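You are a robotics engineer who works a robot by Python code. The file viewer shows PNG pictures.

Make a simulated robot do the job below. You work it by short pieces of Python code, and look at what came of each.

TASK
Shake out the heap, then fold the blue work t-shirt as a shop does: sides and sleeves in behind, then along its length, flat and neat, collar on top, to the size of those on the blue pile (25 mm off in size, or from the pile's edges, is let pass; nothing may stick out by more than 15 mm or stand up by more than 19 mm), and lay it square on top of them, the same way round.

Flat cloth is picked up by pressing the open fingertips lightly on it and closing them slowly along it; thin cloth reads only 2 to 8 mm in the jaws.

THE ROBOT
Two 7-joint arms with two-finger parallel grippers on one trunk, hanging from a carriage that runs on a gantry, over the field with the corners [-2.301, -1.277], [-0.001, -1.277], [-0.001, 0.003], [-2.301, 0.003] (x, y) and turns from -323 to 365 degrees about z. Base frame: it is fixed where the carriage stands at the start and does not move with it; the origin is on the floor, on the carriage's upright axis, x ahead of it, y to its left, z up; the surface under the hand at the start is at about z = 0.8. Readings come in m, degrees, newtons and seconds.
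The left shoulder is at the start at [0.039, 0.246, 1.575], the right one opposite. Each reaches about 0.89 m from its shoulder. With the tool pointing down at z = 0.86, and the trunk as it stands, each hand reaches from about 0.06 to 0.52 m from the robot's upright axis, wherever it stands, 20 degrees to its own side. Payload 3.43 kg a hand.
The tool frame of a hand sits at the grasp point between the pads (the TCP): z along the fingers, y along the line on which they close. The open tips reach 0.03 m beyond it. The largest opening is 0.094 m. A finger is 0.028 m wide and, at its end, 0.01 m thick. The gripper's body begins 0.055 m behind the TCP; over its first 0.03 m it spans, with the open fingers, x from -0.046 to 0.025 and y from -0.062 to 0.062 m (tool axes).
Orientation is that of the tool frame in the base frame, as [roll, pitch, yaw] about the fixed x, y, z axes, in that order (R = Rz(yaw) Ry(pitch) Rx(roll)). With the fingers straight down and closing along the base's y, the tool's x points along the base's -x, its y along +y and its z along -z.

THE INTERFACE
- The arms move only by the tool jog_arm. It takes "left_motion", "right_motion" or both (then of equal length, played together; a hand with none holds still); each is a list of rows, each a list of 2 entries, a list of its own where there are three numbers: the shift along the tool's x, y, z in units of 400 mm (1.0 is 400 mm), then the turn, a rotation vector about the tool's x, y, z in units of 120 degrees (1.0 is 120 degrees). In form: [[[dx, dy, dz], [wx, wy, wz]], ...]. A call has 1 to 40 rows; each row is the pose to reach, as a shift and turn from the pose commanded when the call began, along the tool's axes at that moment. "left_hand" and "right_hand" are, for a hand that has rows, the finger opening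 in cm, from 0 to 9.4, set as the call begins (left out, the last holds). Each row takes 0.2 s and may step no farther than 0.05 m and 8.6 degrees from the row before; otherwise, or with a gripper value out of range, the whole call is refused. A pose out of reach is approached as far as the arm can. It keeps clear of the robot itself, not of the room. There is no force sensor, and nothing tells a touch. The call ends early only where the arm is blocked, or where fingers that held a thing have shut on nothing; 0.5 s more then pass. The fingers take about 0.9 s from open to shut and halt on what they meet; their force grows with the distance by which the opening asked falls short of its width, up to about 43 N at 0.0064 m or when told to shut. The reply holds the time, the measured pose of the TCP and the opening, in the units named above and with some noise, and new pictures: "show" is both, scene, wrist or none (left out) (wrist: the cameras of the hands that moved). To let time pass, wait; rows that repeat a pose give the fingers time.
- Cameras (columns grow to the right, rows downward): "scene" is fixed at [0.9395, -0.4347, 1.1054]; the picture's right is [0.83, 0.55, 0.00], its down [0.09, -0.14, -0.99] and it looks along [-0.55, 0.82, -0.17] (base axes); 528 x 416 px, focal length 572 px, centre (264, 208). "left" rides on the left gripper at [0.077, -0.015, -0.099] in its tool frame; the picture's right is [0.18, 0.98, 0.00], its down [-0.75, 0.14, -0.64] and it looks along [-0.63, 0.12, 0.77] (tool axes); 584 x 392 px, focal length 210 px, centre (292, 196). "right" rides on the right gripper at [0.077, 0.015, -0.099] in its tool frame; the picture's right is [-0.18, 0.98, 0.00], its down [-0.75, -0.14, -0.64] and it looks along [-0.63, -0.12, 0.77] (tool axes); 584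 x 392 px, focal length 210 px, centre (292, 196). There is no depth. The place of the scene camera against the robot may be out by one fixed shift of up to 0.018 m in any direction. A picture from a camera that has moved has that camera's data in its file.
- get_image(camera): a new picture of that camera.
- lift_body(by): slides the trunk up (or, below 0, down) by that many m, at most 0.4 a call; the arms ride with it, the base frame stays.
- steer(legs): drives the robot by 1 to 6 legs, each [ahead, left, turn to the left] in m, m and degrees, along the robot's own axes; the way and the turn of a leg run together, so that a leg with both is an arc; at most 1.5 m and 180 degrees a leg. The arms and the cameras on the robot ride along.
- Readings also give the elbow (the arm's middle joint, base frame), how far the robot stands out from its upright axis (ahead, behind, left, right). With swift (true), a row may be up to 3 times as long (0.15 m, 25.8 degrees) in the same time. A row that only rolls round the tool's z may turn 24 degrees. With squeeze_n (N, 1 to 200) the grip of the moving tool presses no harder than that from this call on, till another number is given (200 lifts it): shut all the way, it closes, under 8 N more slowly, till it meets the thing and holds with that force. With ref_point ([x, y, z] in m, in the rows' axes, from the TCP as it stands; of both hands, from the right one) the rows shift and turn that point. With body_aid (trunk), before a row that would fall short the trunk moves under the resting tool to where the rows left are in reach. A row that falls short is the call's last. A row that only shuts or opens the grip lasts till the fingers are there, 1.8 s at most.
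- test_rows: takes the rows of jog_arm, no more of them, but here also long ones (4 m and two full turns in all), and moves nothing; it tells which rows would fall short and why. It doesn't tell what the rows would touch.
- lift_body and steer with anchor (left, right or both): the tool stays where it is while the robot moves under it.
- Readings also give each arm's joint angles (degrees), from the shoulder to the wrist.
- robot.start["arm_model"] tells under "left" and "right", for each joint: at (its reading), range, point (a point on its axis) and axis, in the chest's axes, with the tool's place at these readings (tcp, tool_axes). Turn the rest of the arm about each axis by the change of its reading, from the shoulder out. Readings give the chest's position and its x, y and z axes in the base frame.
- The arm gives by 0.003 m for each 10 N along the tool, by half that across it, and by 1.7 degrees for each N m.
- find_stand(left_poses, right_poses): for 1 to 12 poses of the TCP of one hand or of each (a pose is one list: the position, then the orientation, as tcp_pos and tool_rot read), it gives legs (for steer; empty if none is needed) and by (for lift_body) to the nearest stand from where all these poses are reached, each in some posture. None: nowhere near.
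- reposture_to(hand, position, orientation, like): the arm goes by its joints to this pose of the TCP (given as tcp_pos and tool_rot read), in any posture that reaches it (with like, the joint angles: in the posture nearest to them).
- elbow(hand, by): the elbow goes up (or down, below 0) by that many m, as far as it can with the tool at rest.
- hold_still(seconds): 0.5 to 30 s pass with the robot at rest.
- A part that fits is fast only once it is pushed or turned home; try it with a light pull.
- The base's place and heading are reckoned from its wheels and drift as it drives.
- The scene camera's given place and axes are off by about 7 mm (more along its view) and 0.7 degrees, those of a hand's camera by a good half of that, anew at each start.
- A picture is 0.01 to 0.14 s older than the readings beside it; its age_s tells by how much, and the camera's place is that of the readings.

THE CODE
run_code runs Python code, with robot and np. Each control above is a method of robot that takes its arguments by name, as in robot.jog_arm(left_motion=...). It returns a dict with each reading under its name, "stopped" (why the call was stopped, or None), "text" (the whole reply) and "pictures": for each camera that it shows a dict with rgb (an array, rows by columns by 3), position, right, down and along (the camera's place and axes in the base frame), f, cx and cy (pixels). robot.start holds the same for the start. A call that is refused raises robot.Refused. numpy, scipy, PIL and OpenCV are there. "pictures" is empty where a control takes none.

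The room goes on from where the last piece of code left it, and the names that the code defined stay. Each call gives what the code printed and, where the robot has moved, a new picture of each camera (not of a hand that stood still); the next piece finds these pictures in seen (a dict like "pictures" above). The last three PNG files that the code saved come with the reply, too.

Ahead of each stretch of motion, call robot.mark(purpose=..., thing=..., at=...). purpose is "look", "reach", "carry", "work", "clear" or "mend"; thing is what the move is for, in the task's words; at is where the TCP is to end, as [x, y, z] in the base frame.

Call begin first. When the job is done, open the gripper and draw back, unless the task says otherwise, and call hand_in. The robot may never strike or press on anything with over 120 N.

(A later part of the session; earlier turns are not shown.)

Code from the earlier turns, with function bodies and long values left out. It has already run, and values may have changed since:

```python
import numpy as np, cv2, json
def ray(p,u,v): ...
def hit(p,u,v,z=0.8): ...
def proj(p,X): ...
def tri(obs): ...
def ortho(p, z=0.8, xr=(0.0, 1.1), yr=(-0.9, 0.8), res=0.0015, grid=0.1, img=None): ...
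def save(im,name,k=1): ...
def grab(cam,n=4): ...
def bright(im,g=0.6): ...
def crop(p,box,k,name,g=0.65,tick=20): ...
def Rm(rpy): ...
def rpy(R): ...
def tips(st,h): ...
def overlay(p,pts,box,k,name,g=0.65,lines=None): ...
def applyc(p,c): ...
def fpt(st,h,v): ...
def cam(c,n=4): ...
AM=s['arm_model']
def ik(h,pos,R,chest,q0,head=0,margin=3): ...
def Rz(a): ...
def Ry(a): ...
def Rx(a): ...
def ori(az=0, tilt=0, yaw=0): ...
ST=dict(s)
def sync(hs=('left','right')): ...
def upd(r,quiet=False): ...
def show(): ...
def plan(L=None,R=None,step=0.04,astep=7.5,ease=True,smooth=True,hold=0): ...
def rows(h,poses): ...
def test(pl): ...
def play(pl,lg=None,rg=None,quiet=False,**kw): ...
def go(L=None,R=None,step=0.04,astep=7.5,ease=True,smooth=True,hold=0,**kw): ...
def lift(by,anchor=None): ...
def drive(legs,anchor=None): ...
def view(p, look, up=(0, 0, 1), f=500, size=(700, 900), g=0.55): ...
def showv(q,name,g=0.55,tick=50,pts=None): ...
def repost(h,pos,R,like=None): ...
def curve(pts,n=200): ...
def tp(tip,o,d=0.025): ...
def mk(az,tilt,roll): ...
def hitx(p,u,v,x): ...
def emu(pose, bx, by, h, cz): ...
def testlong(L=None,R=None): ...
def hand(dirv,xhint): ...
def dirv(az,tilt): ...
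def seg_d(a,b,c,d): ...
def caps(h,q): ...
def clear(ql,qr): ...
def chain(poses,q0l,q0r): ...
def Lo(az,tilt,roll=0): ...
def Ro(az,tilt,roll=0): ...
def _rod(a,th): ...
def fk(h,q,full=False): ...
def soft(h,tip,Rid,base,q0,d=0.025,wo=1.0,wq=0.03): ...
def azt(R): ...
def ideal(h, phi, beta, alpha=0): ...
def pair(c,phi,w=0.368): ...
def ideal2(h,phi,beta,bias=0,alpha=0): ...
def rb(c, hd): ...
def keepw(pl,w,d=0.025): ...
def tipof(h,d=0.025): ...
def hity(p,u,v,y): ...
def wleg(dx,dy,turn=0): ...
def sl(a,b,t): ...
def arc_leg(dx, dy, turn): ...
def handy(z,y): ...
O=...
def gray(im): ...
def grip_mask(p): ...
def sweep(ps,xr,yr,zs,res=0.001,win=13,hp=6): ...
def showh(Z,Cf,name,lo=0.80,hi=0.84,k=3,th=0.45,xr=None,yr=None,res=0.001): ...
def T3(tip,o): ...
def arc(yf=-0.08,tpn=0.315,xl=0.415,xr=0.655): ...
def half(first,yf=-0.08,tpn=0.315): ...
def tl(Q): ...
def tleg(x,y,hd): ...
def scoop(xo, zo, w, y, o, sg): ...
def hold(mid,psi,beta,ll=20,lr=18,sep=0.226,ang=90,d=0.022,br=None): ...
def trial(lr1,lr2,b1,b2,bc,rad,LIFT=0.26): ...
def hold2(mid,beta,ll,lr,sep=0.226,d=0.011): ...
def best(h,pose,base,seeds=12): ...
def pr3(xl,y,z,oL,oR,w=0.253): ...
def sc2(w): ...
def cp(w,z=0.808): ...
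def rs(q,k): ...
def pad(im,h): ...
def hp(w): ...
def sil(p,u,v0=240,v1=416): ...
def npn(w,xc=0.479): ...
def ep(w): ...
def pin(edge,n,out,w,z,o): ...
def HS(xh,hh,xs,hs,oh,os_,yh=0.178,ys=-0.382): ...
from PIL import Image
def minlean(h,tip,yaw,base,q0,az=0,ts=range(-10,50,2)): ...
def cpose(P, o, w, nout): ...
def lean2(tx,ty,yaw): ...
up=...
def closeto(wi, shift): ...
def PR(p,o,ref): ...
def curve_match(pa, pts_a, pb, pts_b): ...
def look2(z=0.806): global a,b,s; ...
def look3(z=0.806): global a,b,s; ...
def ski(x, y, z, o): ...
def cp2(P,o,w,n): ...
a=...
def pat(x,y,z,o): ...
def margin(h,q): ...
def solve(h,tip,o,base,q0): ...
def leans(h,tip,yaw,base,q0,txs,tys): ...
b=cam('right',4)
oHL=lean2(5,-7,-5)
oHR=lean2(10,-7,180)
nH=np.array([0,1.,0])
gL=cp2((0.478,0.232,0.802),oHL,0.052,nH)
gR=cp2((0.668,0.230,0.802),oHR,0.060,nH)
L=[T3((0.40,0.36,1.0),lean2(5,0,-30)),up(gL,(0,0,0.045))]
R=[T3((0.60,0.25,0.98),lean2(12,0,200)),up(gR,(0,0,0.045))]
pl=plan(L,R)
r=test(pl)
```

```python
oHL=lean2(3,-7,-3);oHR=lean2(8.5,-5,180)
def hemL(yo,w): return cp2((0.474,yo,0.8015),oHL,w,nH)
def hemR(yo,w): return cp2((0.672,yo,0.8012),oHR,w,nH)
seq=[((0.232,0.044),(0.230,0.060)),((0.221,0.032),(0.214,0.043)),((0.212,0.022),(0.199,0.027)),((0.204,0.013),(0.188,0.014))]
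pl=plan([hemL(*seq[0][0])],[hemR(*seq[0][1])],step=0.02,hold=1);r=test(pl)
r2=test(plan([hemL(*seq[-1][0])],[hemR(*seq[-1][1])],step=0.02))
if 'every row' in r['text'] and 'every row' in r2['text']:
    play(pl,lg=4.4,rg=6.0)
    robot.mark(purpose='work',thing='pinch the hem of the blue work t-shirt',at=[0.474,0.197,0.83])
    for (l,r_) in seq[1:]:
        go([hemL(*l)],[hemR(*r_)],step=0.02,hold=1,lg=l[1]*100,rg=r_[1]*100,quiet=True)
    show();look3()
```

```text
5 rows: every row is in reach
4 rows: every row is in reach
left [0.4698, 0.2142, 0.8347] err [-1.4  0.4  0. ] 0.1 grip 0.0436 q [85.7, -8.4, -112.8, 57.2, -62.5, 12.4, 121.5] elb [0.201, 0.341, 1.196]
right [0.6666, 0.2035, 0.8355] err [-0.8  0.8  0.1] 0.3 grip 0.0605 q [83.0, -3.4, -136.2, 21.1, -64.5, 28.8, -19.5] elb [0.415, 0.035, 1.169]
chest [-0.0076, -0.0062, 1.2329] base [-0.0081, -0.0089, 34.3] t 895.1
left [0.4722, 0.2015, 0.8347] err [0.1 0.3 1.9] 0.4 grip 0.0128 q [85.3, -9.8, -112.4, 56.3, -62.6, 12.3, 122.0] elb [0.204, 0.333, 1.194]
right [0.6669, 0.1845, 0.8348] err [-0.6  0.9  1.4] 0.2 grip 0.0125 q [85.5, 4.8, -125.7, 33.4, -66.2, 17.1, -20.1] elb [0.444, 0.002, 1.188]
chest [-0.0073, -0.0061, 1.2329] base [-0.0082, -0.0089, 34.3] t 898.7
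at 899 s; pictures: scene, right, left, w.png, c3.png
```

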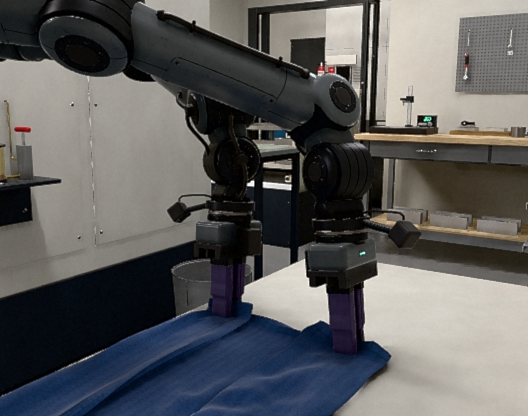

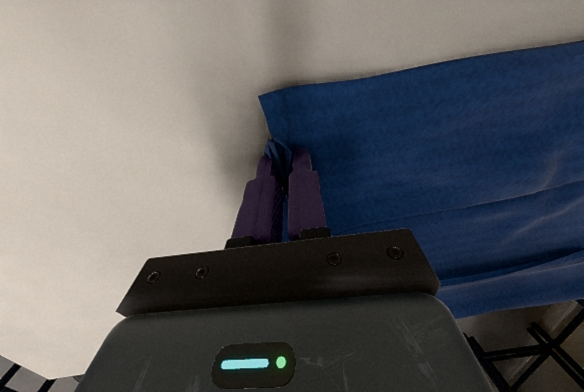

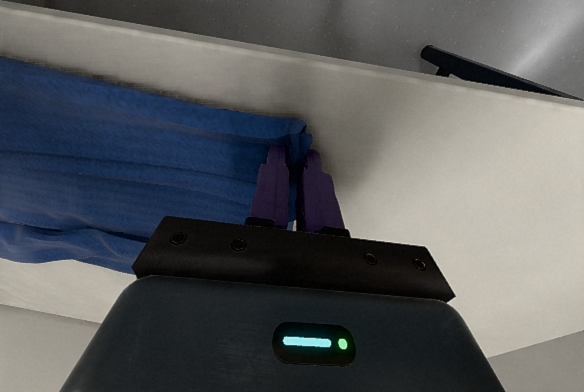

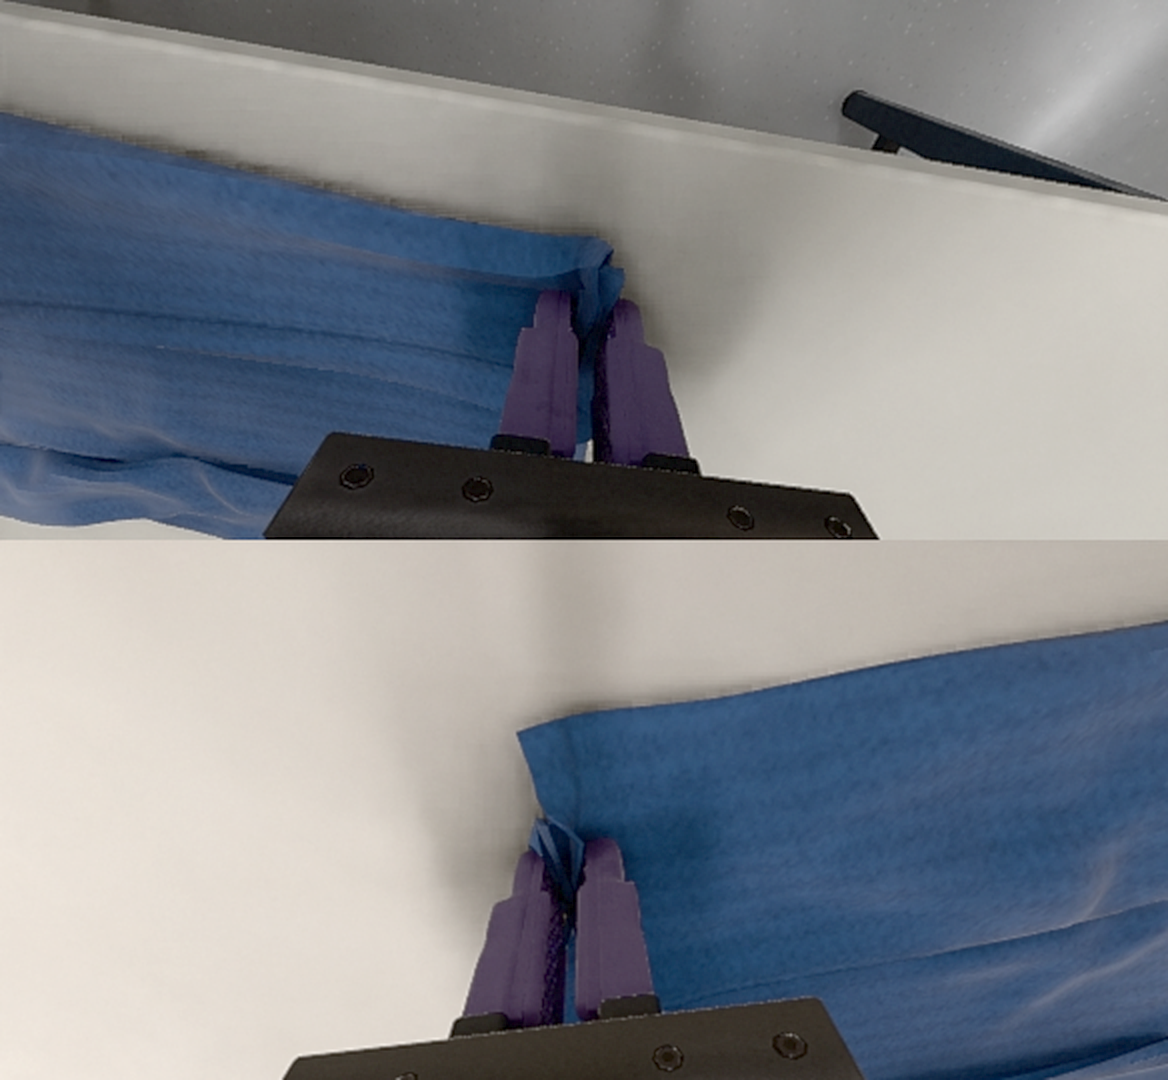

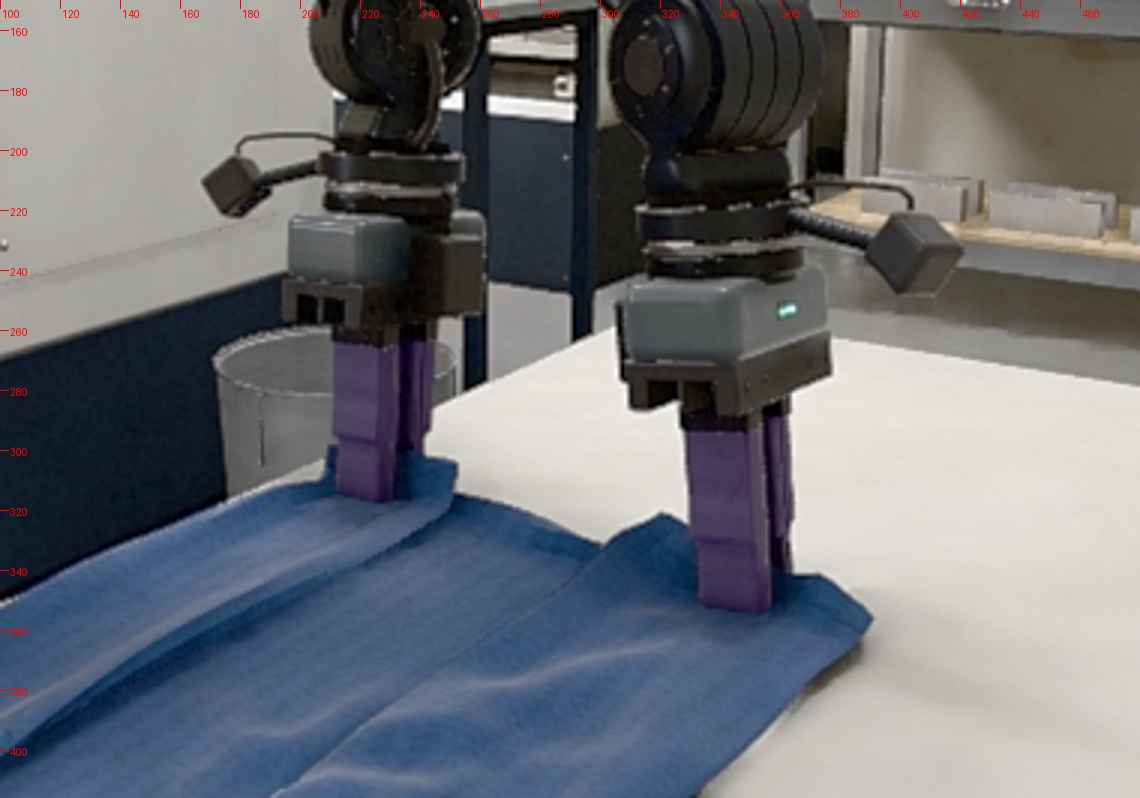

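```python
go([(None,None)],[(None,None)],hold=2,lg=0,rg=0)
tL0=tipof('left',0.03);tR0=tipof('right',0.03);print(tL0,tR0)
robot.mark(purpose='work',thing='fold the blue work t-shirt along its length',at=[0.474,-0.38,0.85])
L=[T3(tL0+[0,-0.008,0.025],oHL),T3(tL0+[0,-0.055,0.085],lean2(6,-15,-3))]
R=[T3(tR0+[0,-0.008,0.025],oHR),T3(tR0+[0,-0.055,0.085],lean2(10,-8,180))]
pl=plan(L,R,step=0.025);r=test(pl)
if 'every row' in r['text'] and min(ST['left_grip_width'],ST['right_grip_width'])>0.002:
    play(pl);look3()
```

```text
left [0.4719, 0.2013, 0.8352] err [-0.2  0.1  2.4] 0.3 grip 0.0048 q [85.4, -9.5, -112.2, 57.0, -62.6, 11.7, 122.4] elb [0.204, 0.335, 1.195]
right [0.6671, 0.1848, 0.835] err [-0.4  1.2  1.6] 0.2 grip 0.0048 q [85.4, 4.6, -125.9, 33.1, -66.3, 17.2, -20.1] elb [0.444, 0.003, 1.187]
chest [-0.0071, -0.006, 1.2329] base [-0.0081, -0.0089, 34.3] t 900.5
[0.474 0.198 0.803] [0.672 0.181 0.804]
6 rows: every row is in reach
left [0.4696, 0.1507, 0.917] err [-1.   0.4  0.1] 0.2 grip 0.0048 q [90.4, -5.2, -102.7, 69.0, -63.8, 12.3, 129.2] elb [0.196, 0.358, 1.23]
right [0.6657, 0.1306, 0.9182] err [-1.1  0.5  0.1] 0.3 grip 0.0046 q [97.3, 19.2, -120.1, 58.8, -74.5, 8.5, -15.6] elb [0.484, -0.071, 1.26]
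chest [-0.0078, -0.0062, 1.2344] base [-0.0081, -0.0089, 34.3] t 902.3
at 903 s; pictures: scene, right, left, w.png, c3.png
```

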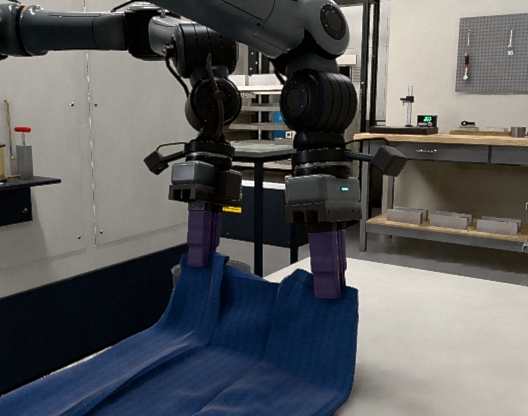

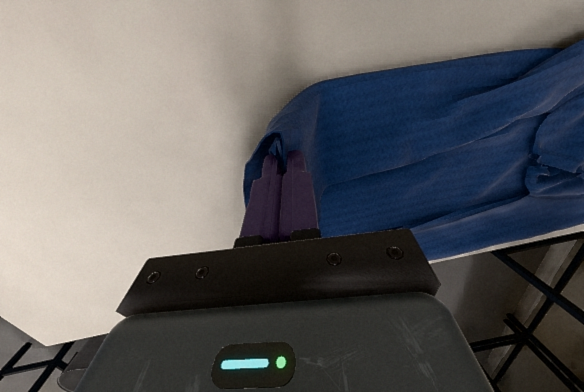

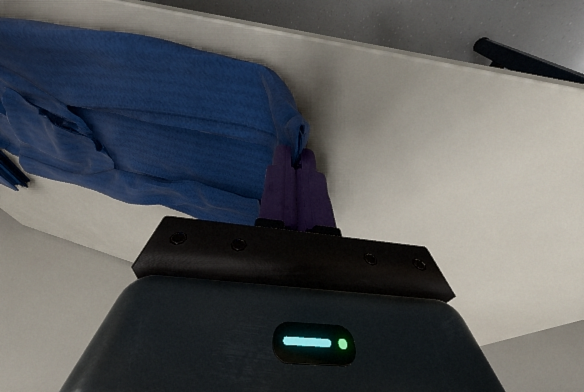

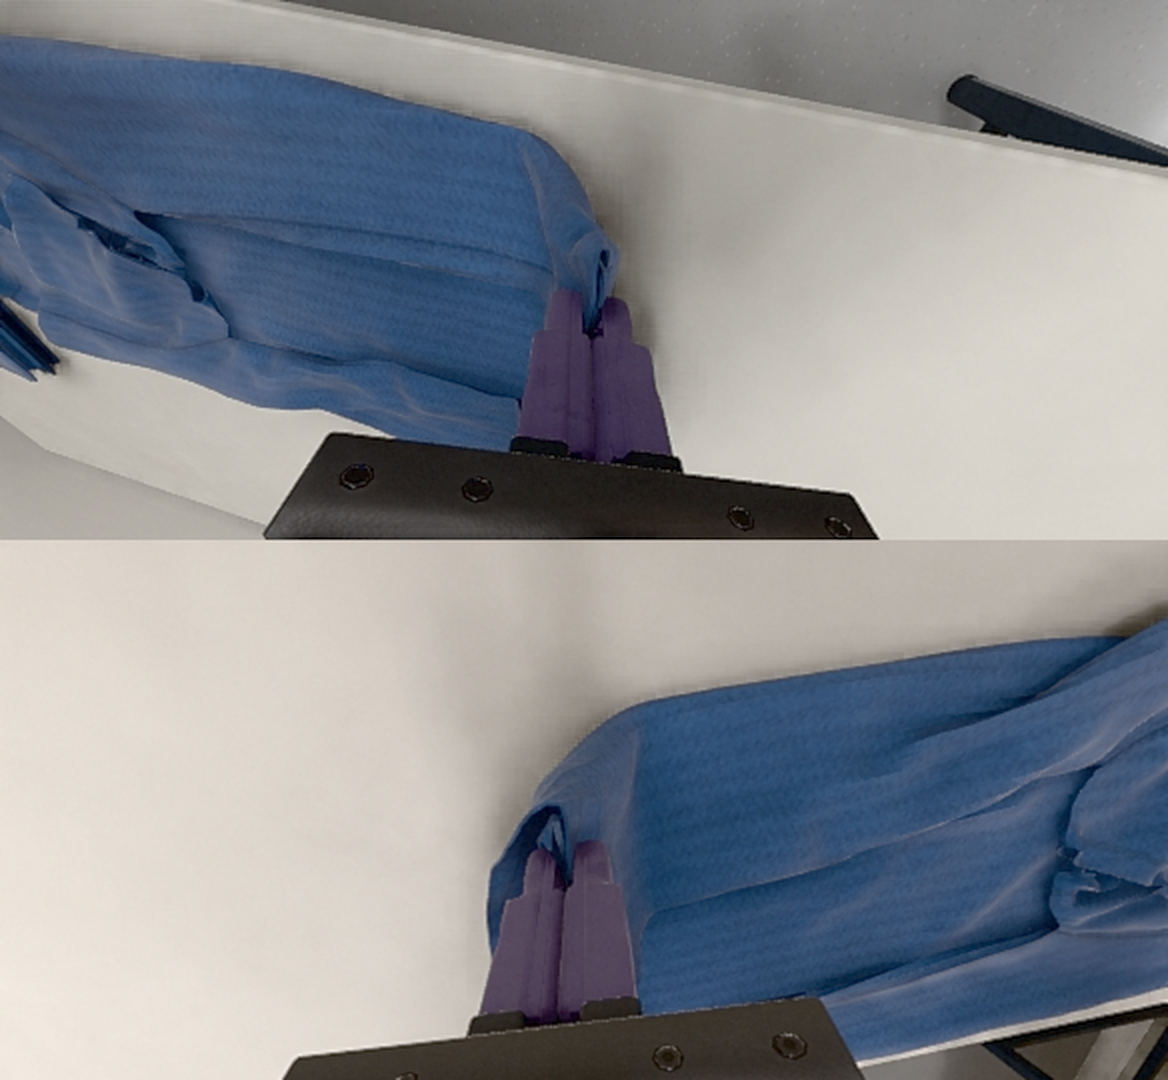

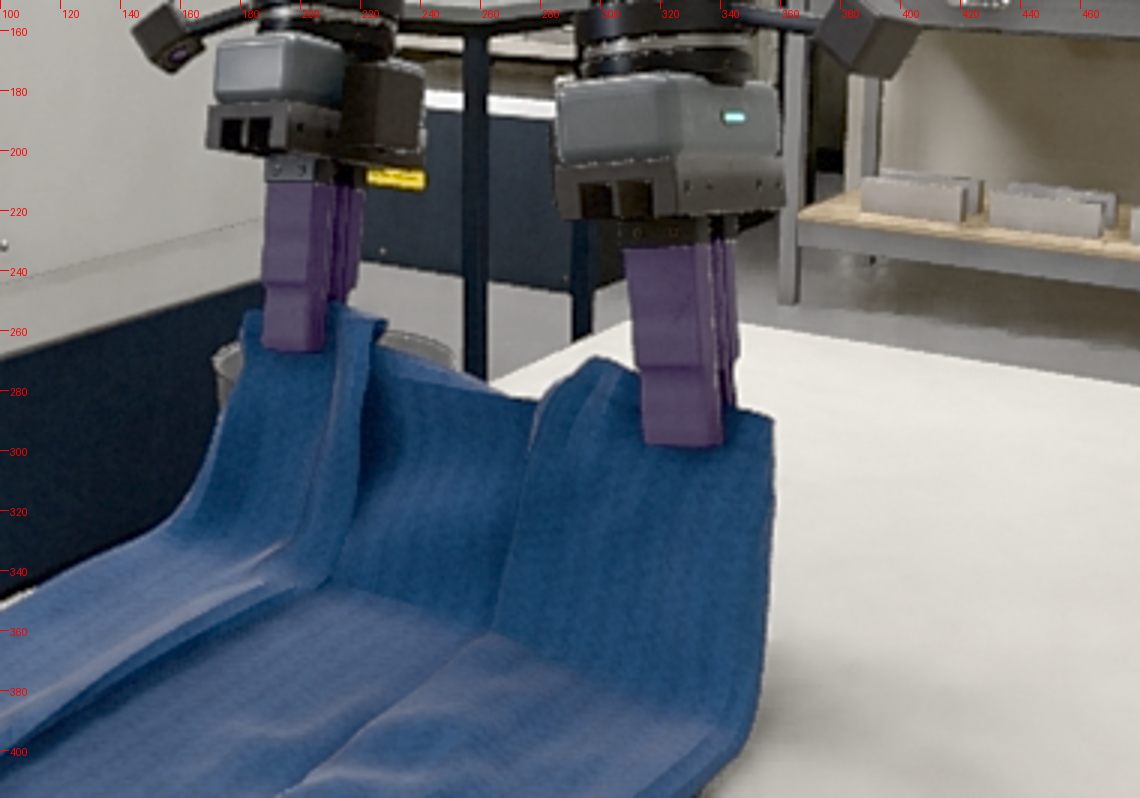

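```python
def Z(p,box,k,name,g=0.55):
    im=Image.fromarray(p['rgb']).crop(box);im=im.resize((im.width*k,im.height*k),Image.BICUBIC).point(lambda v:int(255*(v/255)**g));im.save(name)
a=cam('left',6);b=cam('right',6);s=cam('scene',6)
Z(a,(240,80,350,220),7,'z1.png');Z(b,(220,90,340,240),7,'z2.png');Z(s,(160,230,380,400),5,'z3.png')
```

```text
at 903 s; pictures: z1.png, z2.png, z3.png
```

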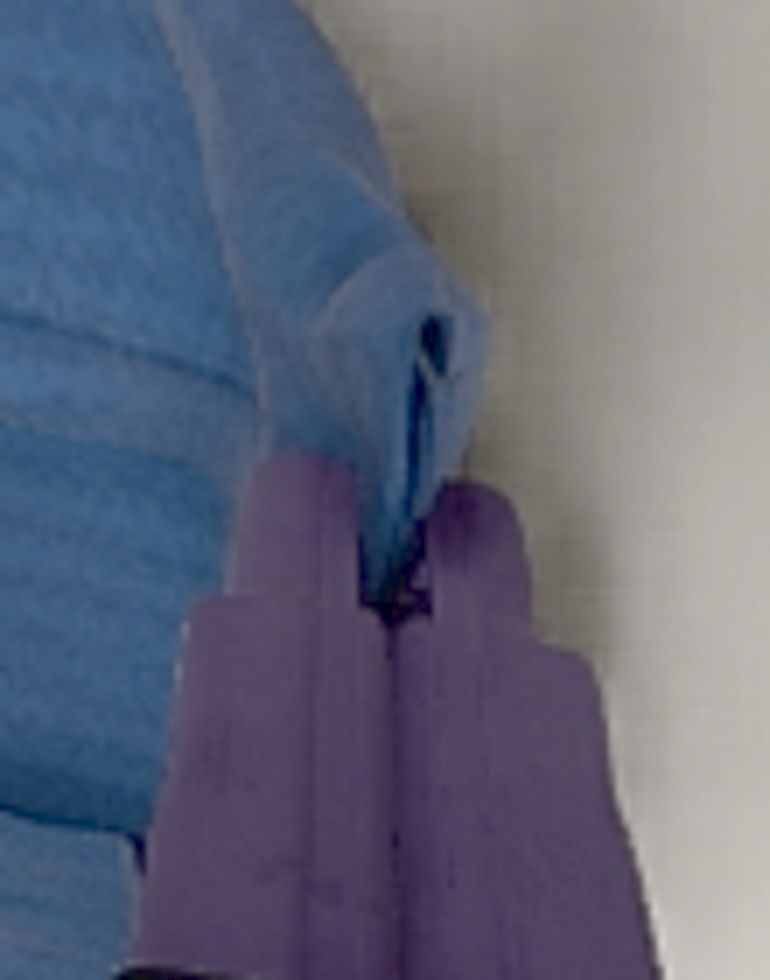

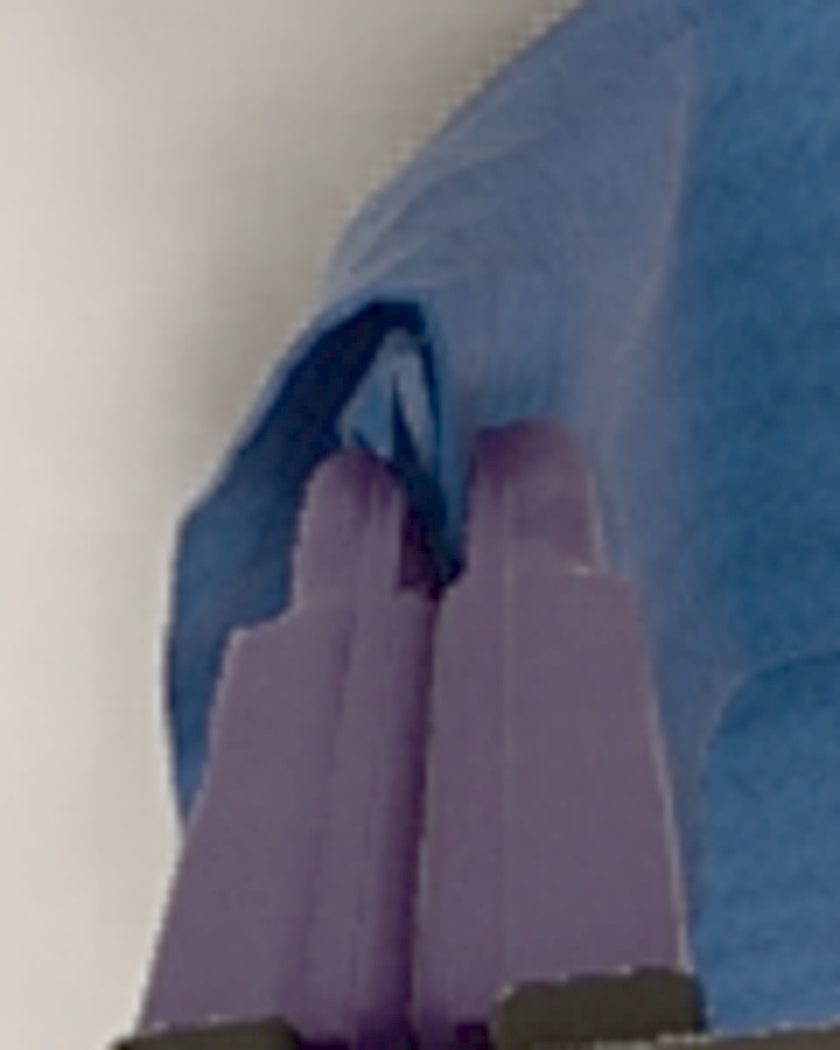

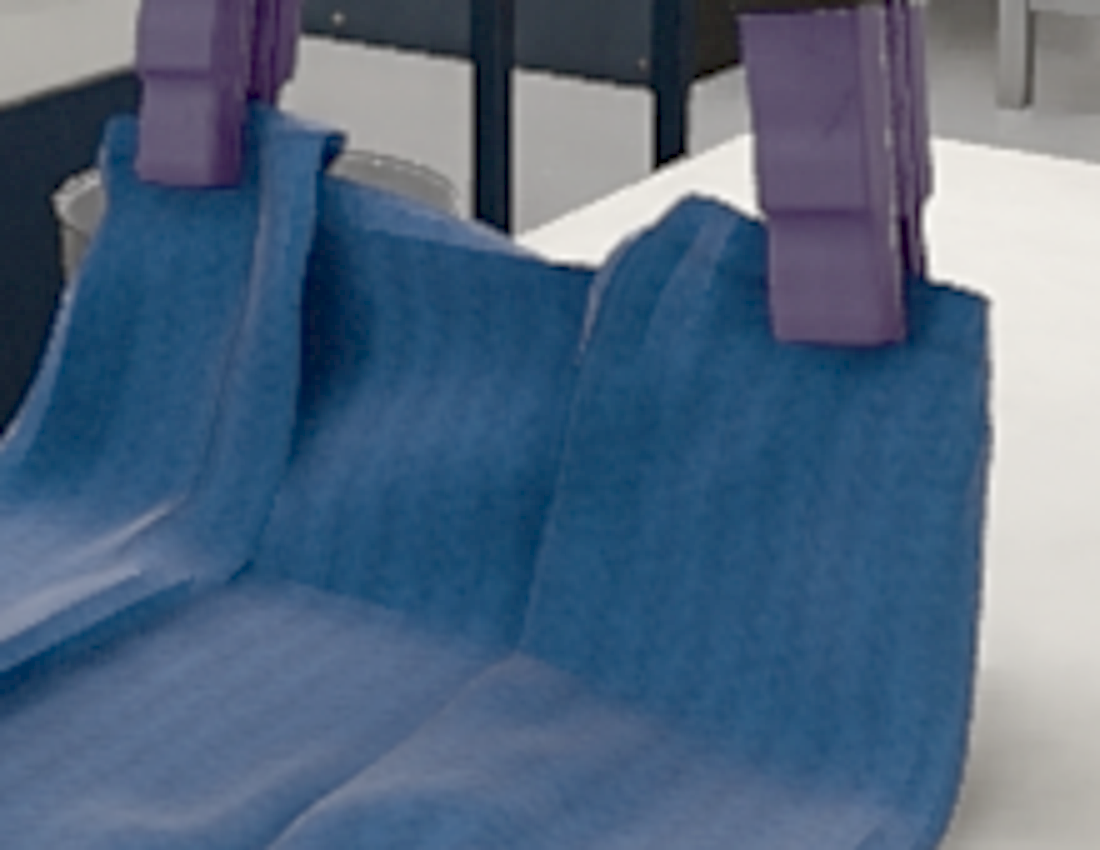

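```python
robot.mark(purpose='mend',thing='hem of the blue work t-shirt: underside layer missed at the far corner',at=[0.684,0.19,0.835])
L=[T3(tL0+[0,-0.008,0.028],oHL),T3(tL0+[0,0.001,0.008],oHL)]
R=[T3(tR0+[0,-0.008,0.025],oHR),T3(tR0+[0,0.001,0.003],oHR)]
pl=plan(L,R,step=0.025);r=test(pl)
if 'every row' in r['text']:
    play(pl,quiet=True)
    oHR=lean2(8.5,-8,180)
    def hemR(yo,w,x=0.683,z=0.8008): return cp2((x,yo,z),oHR,w,nH)
    pl=plan(None,[T3(tR0+[0,0.006,0.008],lean2(8.5,-6,180)),up(hemR(0.226,0.066),(0,0,0.016))],step=0.008,hold=1)
    r=test(pl)
    if 'every row' in r['text']:
        play(pl,rg=6.6)
    a=cam('left',3);b=cam('right',6);s=cam('scene',6)
    Z(b,(200,60,380,240),6,'z2.png');Z(s,(160,250,420,416),4,'z3.png')
```

```text
5 rows: every row is in reach
6 rows: every row is in reach
left [0.4709, 0.2029, 0.841] err [-1.2  0.7  0.2] 0.2 grip 0.0048 q [86.8, -9.6, -113.0, 57.7, -62.6, 13.1, 123.5] elb [0.204, 0.335, 1.201]
right [0.6774, 0.1989, 0.8527] err [-0.9  1.5 -0.1] 0.1 grip 0.066 q [66.3, 3.8, -23.7, 20.6, -60.8, -76.8, -78.4] elb [0.436, -0.013, 1.121]
chest [-0.0077, -0.006, 1.2313] base [-0.0081, -0.0089, 34.3] t 907.9
at 908 s; pictures: scene, right, left, z2.png, z3.png
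```

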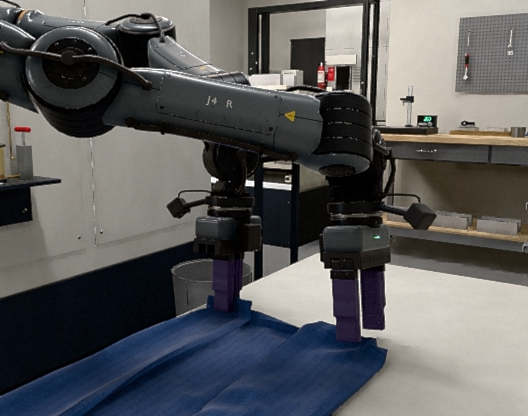

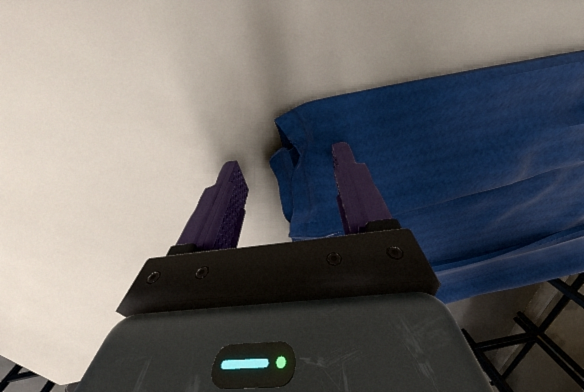

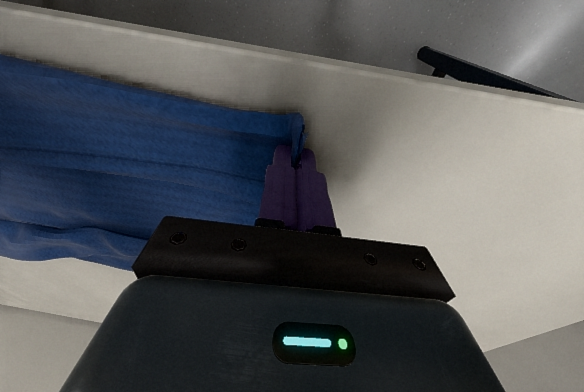

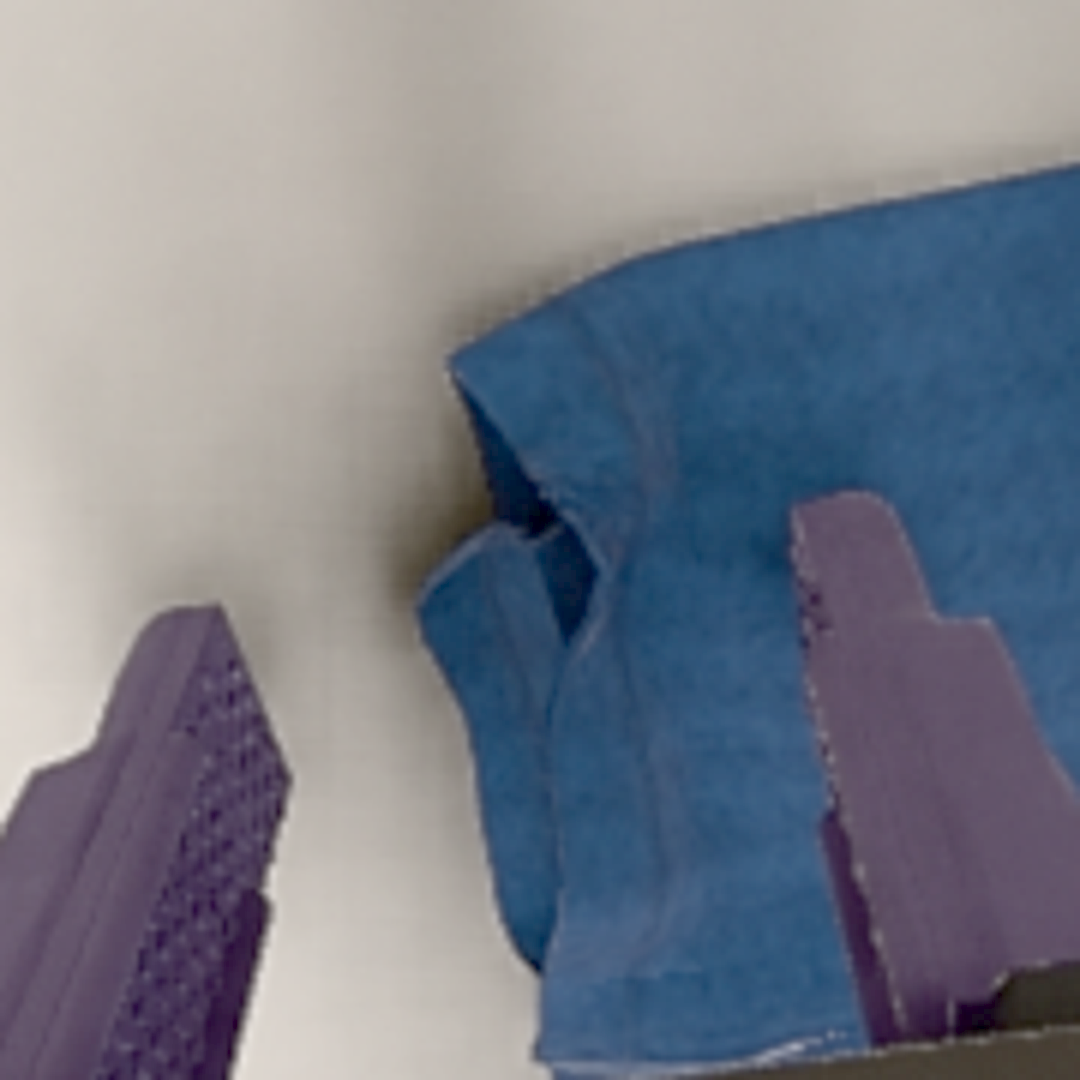

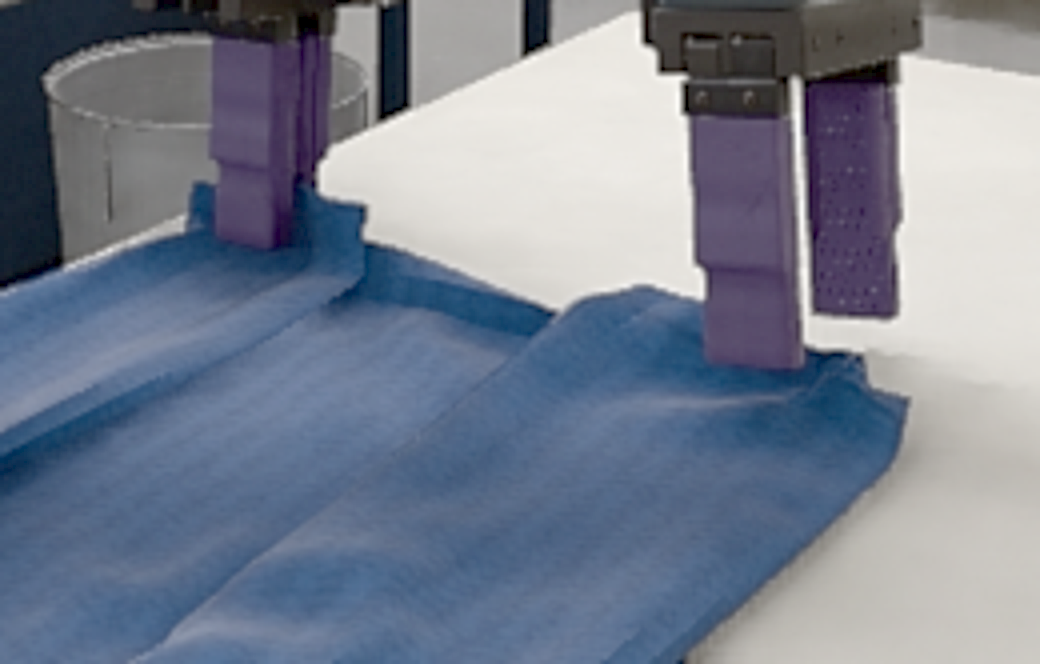

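```python
O(b,'o1.png',xr=(0.60,0.76),yr=(0.12,0.26),res=0.0002,z=0.803,grid=0.02,g=0.45)
print(AM['right']['range'])
for (u,v) in [(275,120),(270,161),(288,145),(300,155),(290,222)]:
    print((u,v),[hit(b,u,v,z).round(3) for z in (0.802,0.815)])
```

```text
[[-66.0, 170.0], [-23.0, 147.0], [-147.0, 147.0], [2.0, 144.0], [-84.0, 84.0], [-115.0, 115.0], [-172.0, 172.0]]
(275, 120) [array([0.712, 0.198, 0.802]), array([0.715, 0.198, 0.815])]
(270, 161) [array([0.683, 0.209, 0.802]), array([0.687, 0.208, 0.815])]
(288, 145) [array([0.692, 0.192, 0.802]), array([0.696, 0.193, 0.815])]
(300, 155) [array([0.682, 0.184, 0.802]), array([0.687, 0.185, 0.815])]
(290, 222) [array([0.618, 0.205, 0.802]), array([0.628, 0.205, 0.815])]
at 908 s; pictures: o1.png
```

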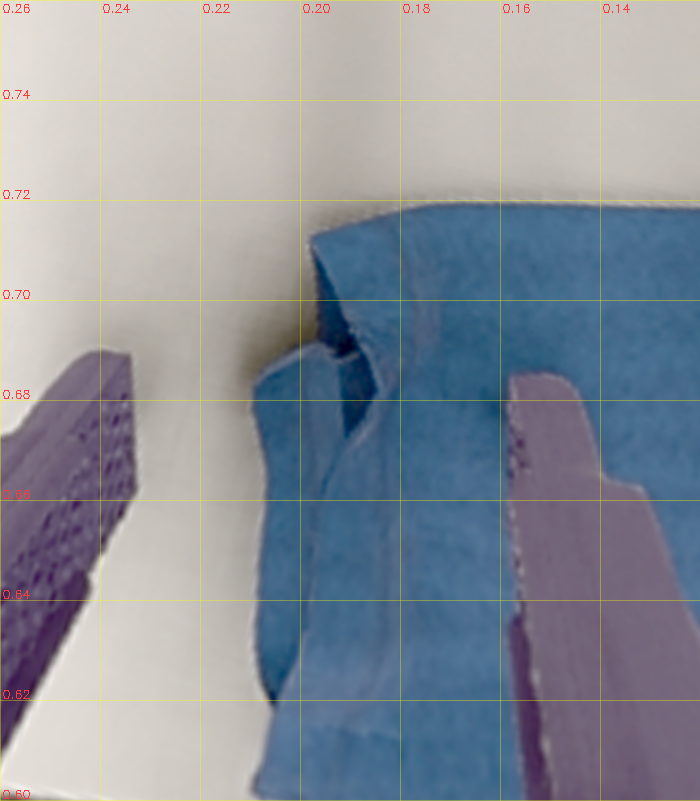

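```python
seq=[(0.226,0.066),(0.210,0.049),(0.197,0.035),(0.186,0.022),(0.178,0.013)]
pl=plan(None,[hemR(*seq[0])],step=0.012,hold=1);r=test(pl)
r2=test(plan(None,[hemR(*seq[0]),hemR(*seq[-1])],step=0.012))
if 'every row' in r['text'] and 'every row' in r2['text']:
    play(pl,quiet=True)
    for k,r_ in enumerate(seq[1:]):
        go(None,[hemR(*r_)],step=0.02,hold=1,rg=r_[1]*100,quiet=True)
        globals()['b%d'%k]=cam('right',2)
    show()
    ims=[np.array(Image.fromarray(globals()['b%d'%k]['rgb']).crop((220,90,360,230)).resize((560,560),Image.BICUBIC).point(lambda v:int(255*(v/255)**0.5))) for k in range(4)]
    save(np.vstack([np.hstack(ims[:2]),np.hstack(ims[2:])]),'z2.png')
```

```text
3 rows: every row is in reach
5 rows: every row is in reach
left [0.4713, 0.2026, 0.841] err [-0.8  0.4  0.2] 0.2 grip 0.0048 q [86.8, -9.6, -113.0, 57.7, -62.6, 13.1, 123.4] elb [0.204, 0.335, 1.201]
right [0.678, 0.176, 0.8343] err [-0.5  0.3  1.2] 0.3 grip 0.0112 q [63.0, 6.6, -24.5, 24.7, -64.9, -75.6, -75.1] elb [0.438, -0.03, 1.103]
chest [-0.0074, -0.0063, 1.2313] base [-0.0082, -0.0089, 34.3] t 913.0
at 913 s; pictures: scene, right, z2.png
```

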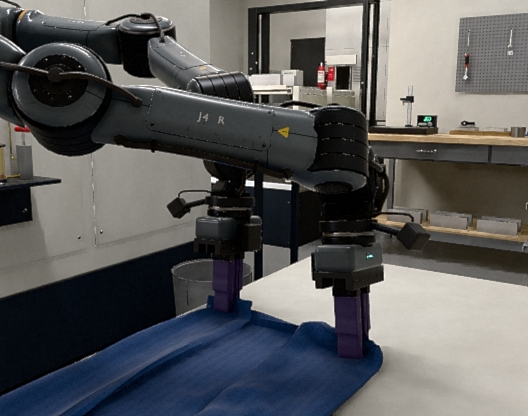

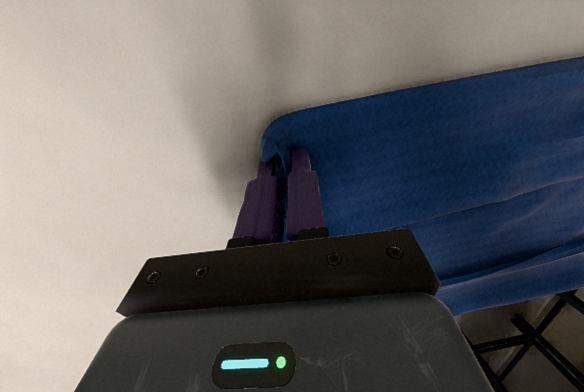

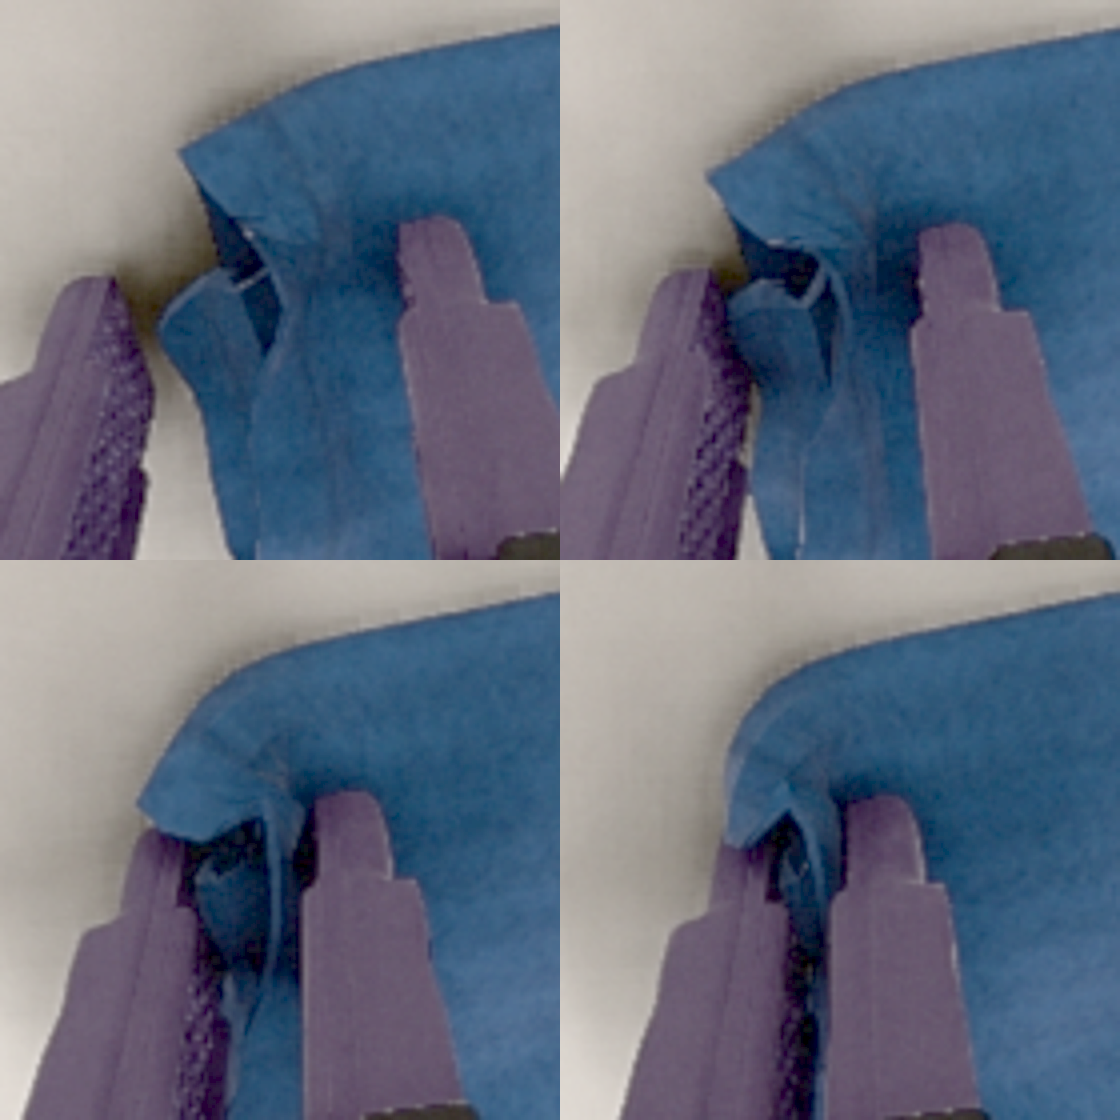

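```python
go(None,[(None,None)],hold=2,rg=0)
tR0=tipof('right',0.03);print(tL0,tR0)
robot.mark(purpose='work',thing='fold the blue work t-shirt along its length',at=[0.474,-0.38,0.85])
L=[T3(tL0+[0,-0.010,0.028],oHL),T3(tL0+[0,-0.07,0.10],lean2(6,-15,-3))]
R=[T3(tR0+[0,-0.008,0.025],oHR),T3(tR0+[0,-0.062,0.092],lean2(12,-5,180))]
pl=plan(L,R,step=0.025);r=test(pl)
if 'every row' in r['text'] and min(ST['left_grip_width'],ST['right_grip_width'])>0.002:
    play(pl)
    a=cam('left',6);b=cam('right',6);s=cam('scene',6)
    Z(a,(240,80,350,220),5,'z1.png');Z(b,(220,90,340,240),5,'z2.png');Z(s,(130,200,380,400),4,'z3.png')
```

```text
left [0.4713, 0.2028, 0.8411] err [-0.8  0.6  0.3] 0.2 grip 0.0048 q [86.8, -9.6, -113.0, 57.7, -62.6, 13.1, 123.4] elb [0.204, 0.335, 1.201]
right [0.6784, 0.1766, 0.8345] err [-0.1  0.9  1.4] 0.5 grip 0.007 q [63.4, 6.5, -24.3, 23.9, -64.5, -75.4, -75.9] elb [0.439, -0.029, 1.105]
chest [-0.0075, -0.0061, 1.2313] base [-0.0081, -0.0089, 34.3] t 914.2
[0.474 0.198 0.803] [0.683 0.172 0.804]
6 rows: every row is in reach
left [0.4699, 0.1358, 0.9319] err [-0.7  0.5 -0. ] 0.3 grip 0.0048 q [92.1, -6.7, -101.6, 69.3, -65.2, 13.3, 131.3] elb [0.2, 0.35, 1.237]
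right [0.676, 0.1127, 0.9245] err [-0.7  0.6 -0.5] 0.4 grip 0.007 q [44.2, -2.4, 17.4, 69.0, -63.2, -115.4, -98.7] elb [0.374, -0.037, 1.009]
chest [-0.0078, -0.0061, 1.2309] base [-0.0081, -0.0089, 34.3] t 916.0
at 916 s; pictures: scene, right, left, z1.png, z2.png, z3.png
```

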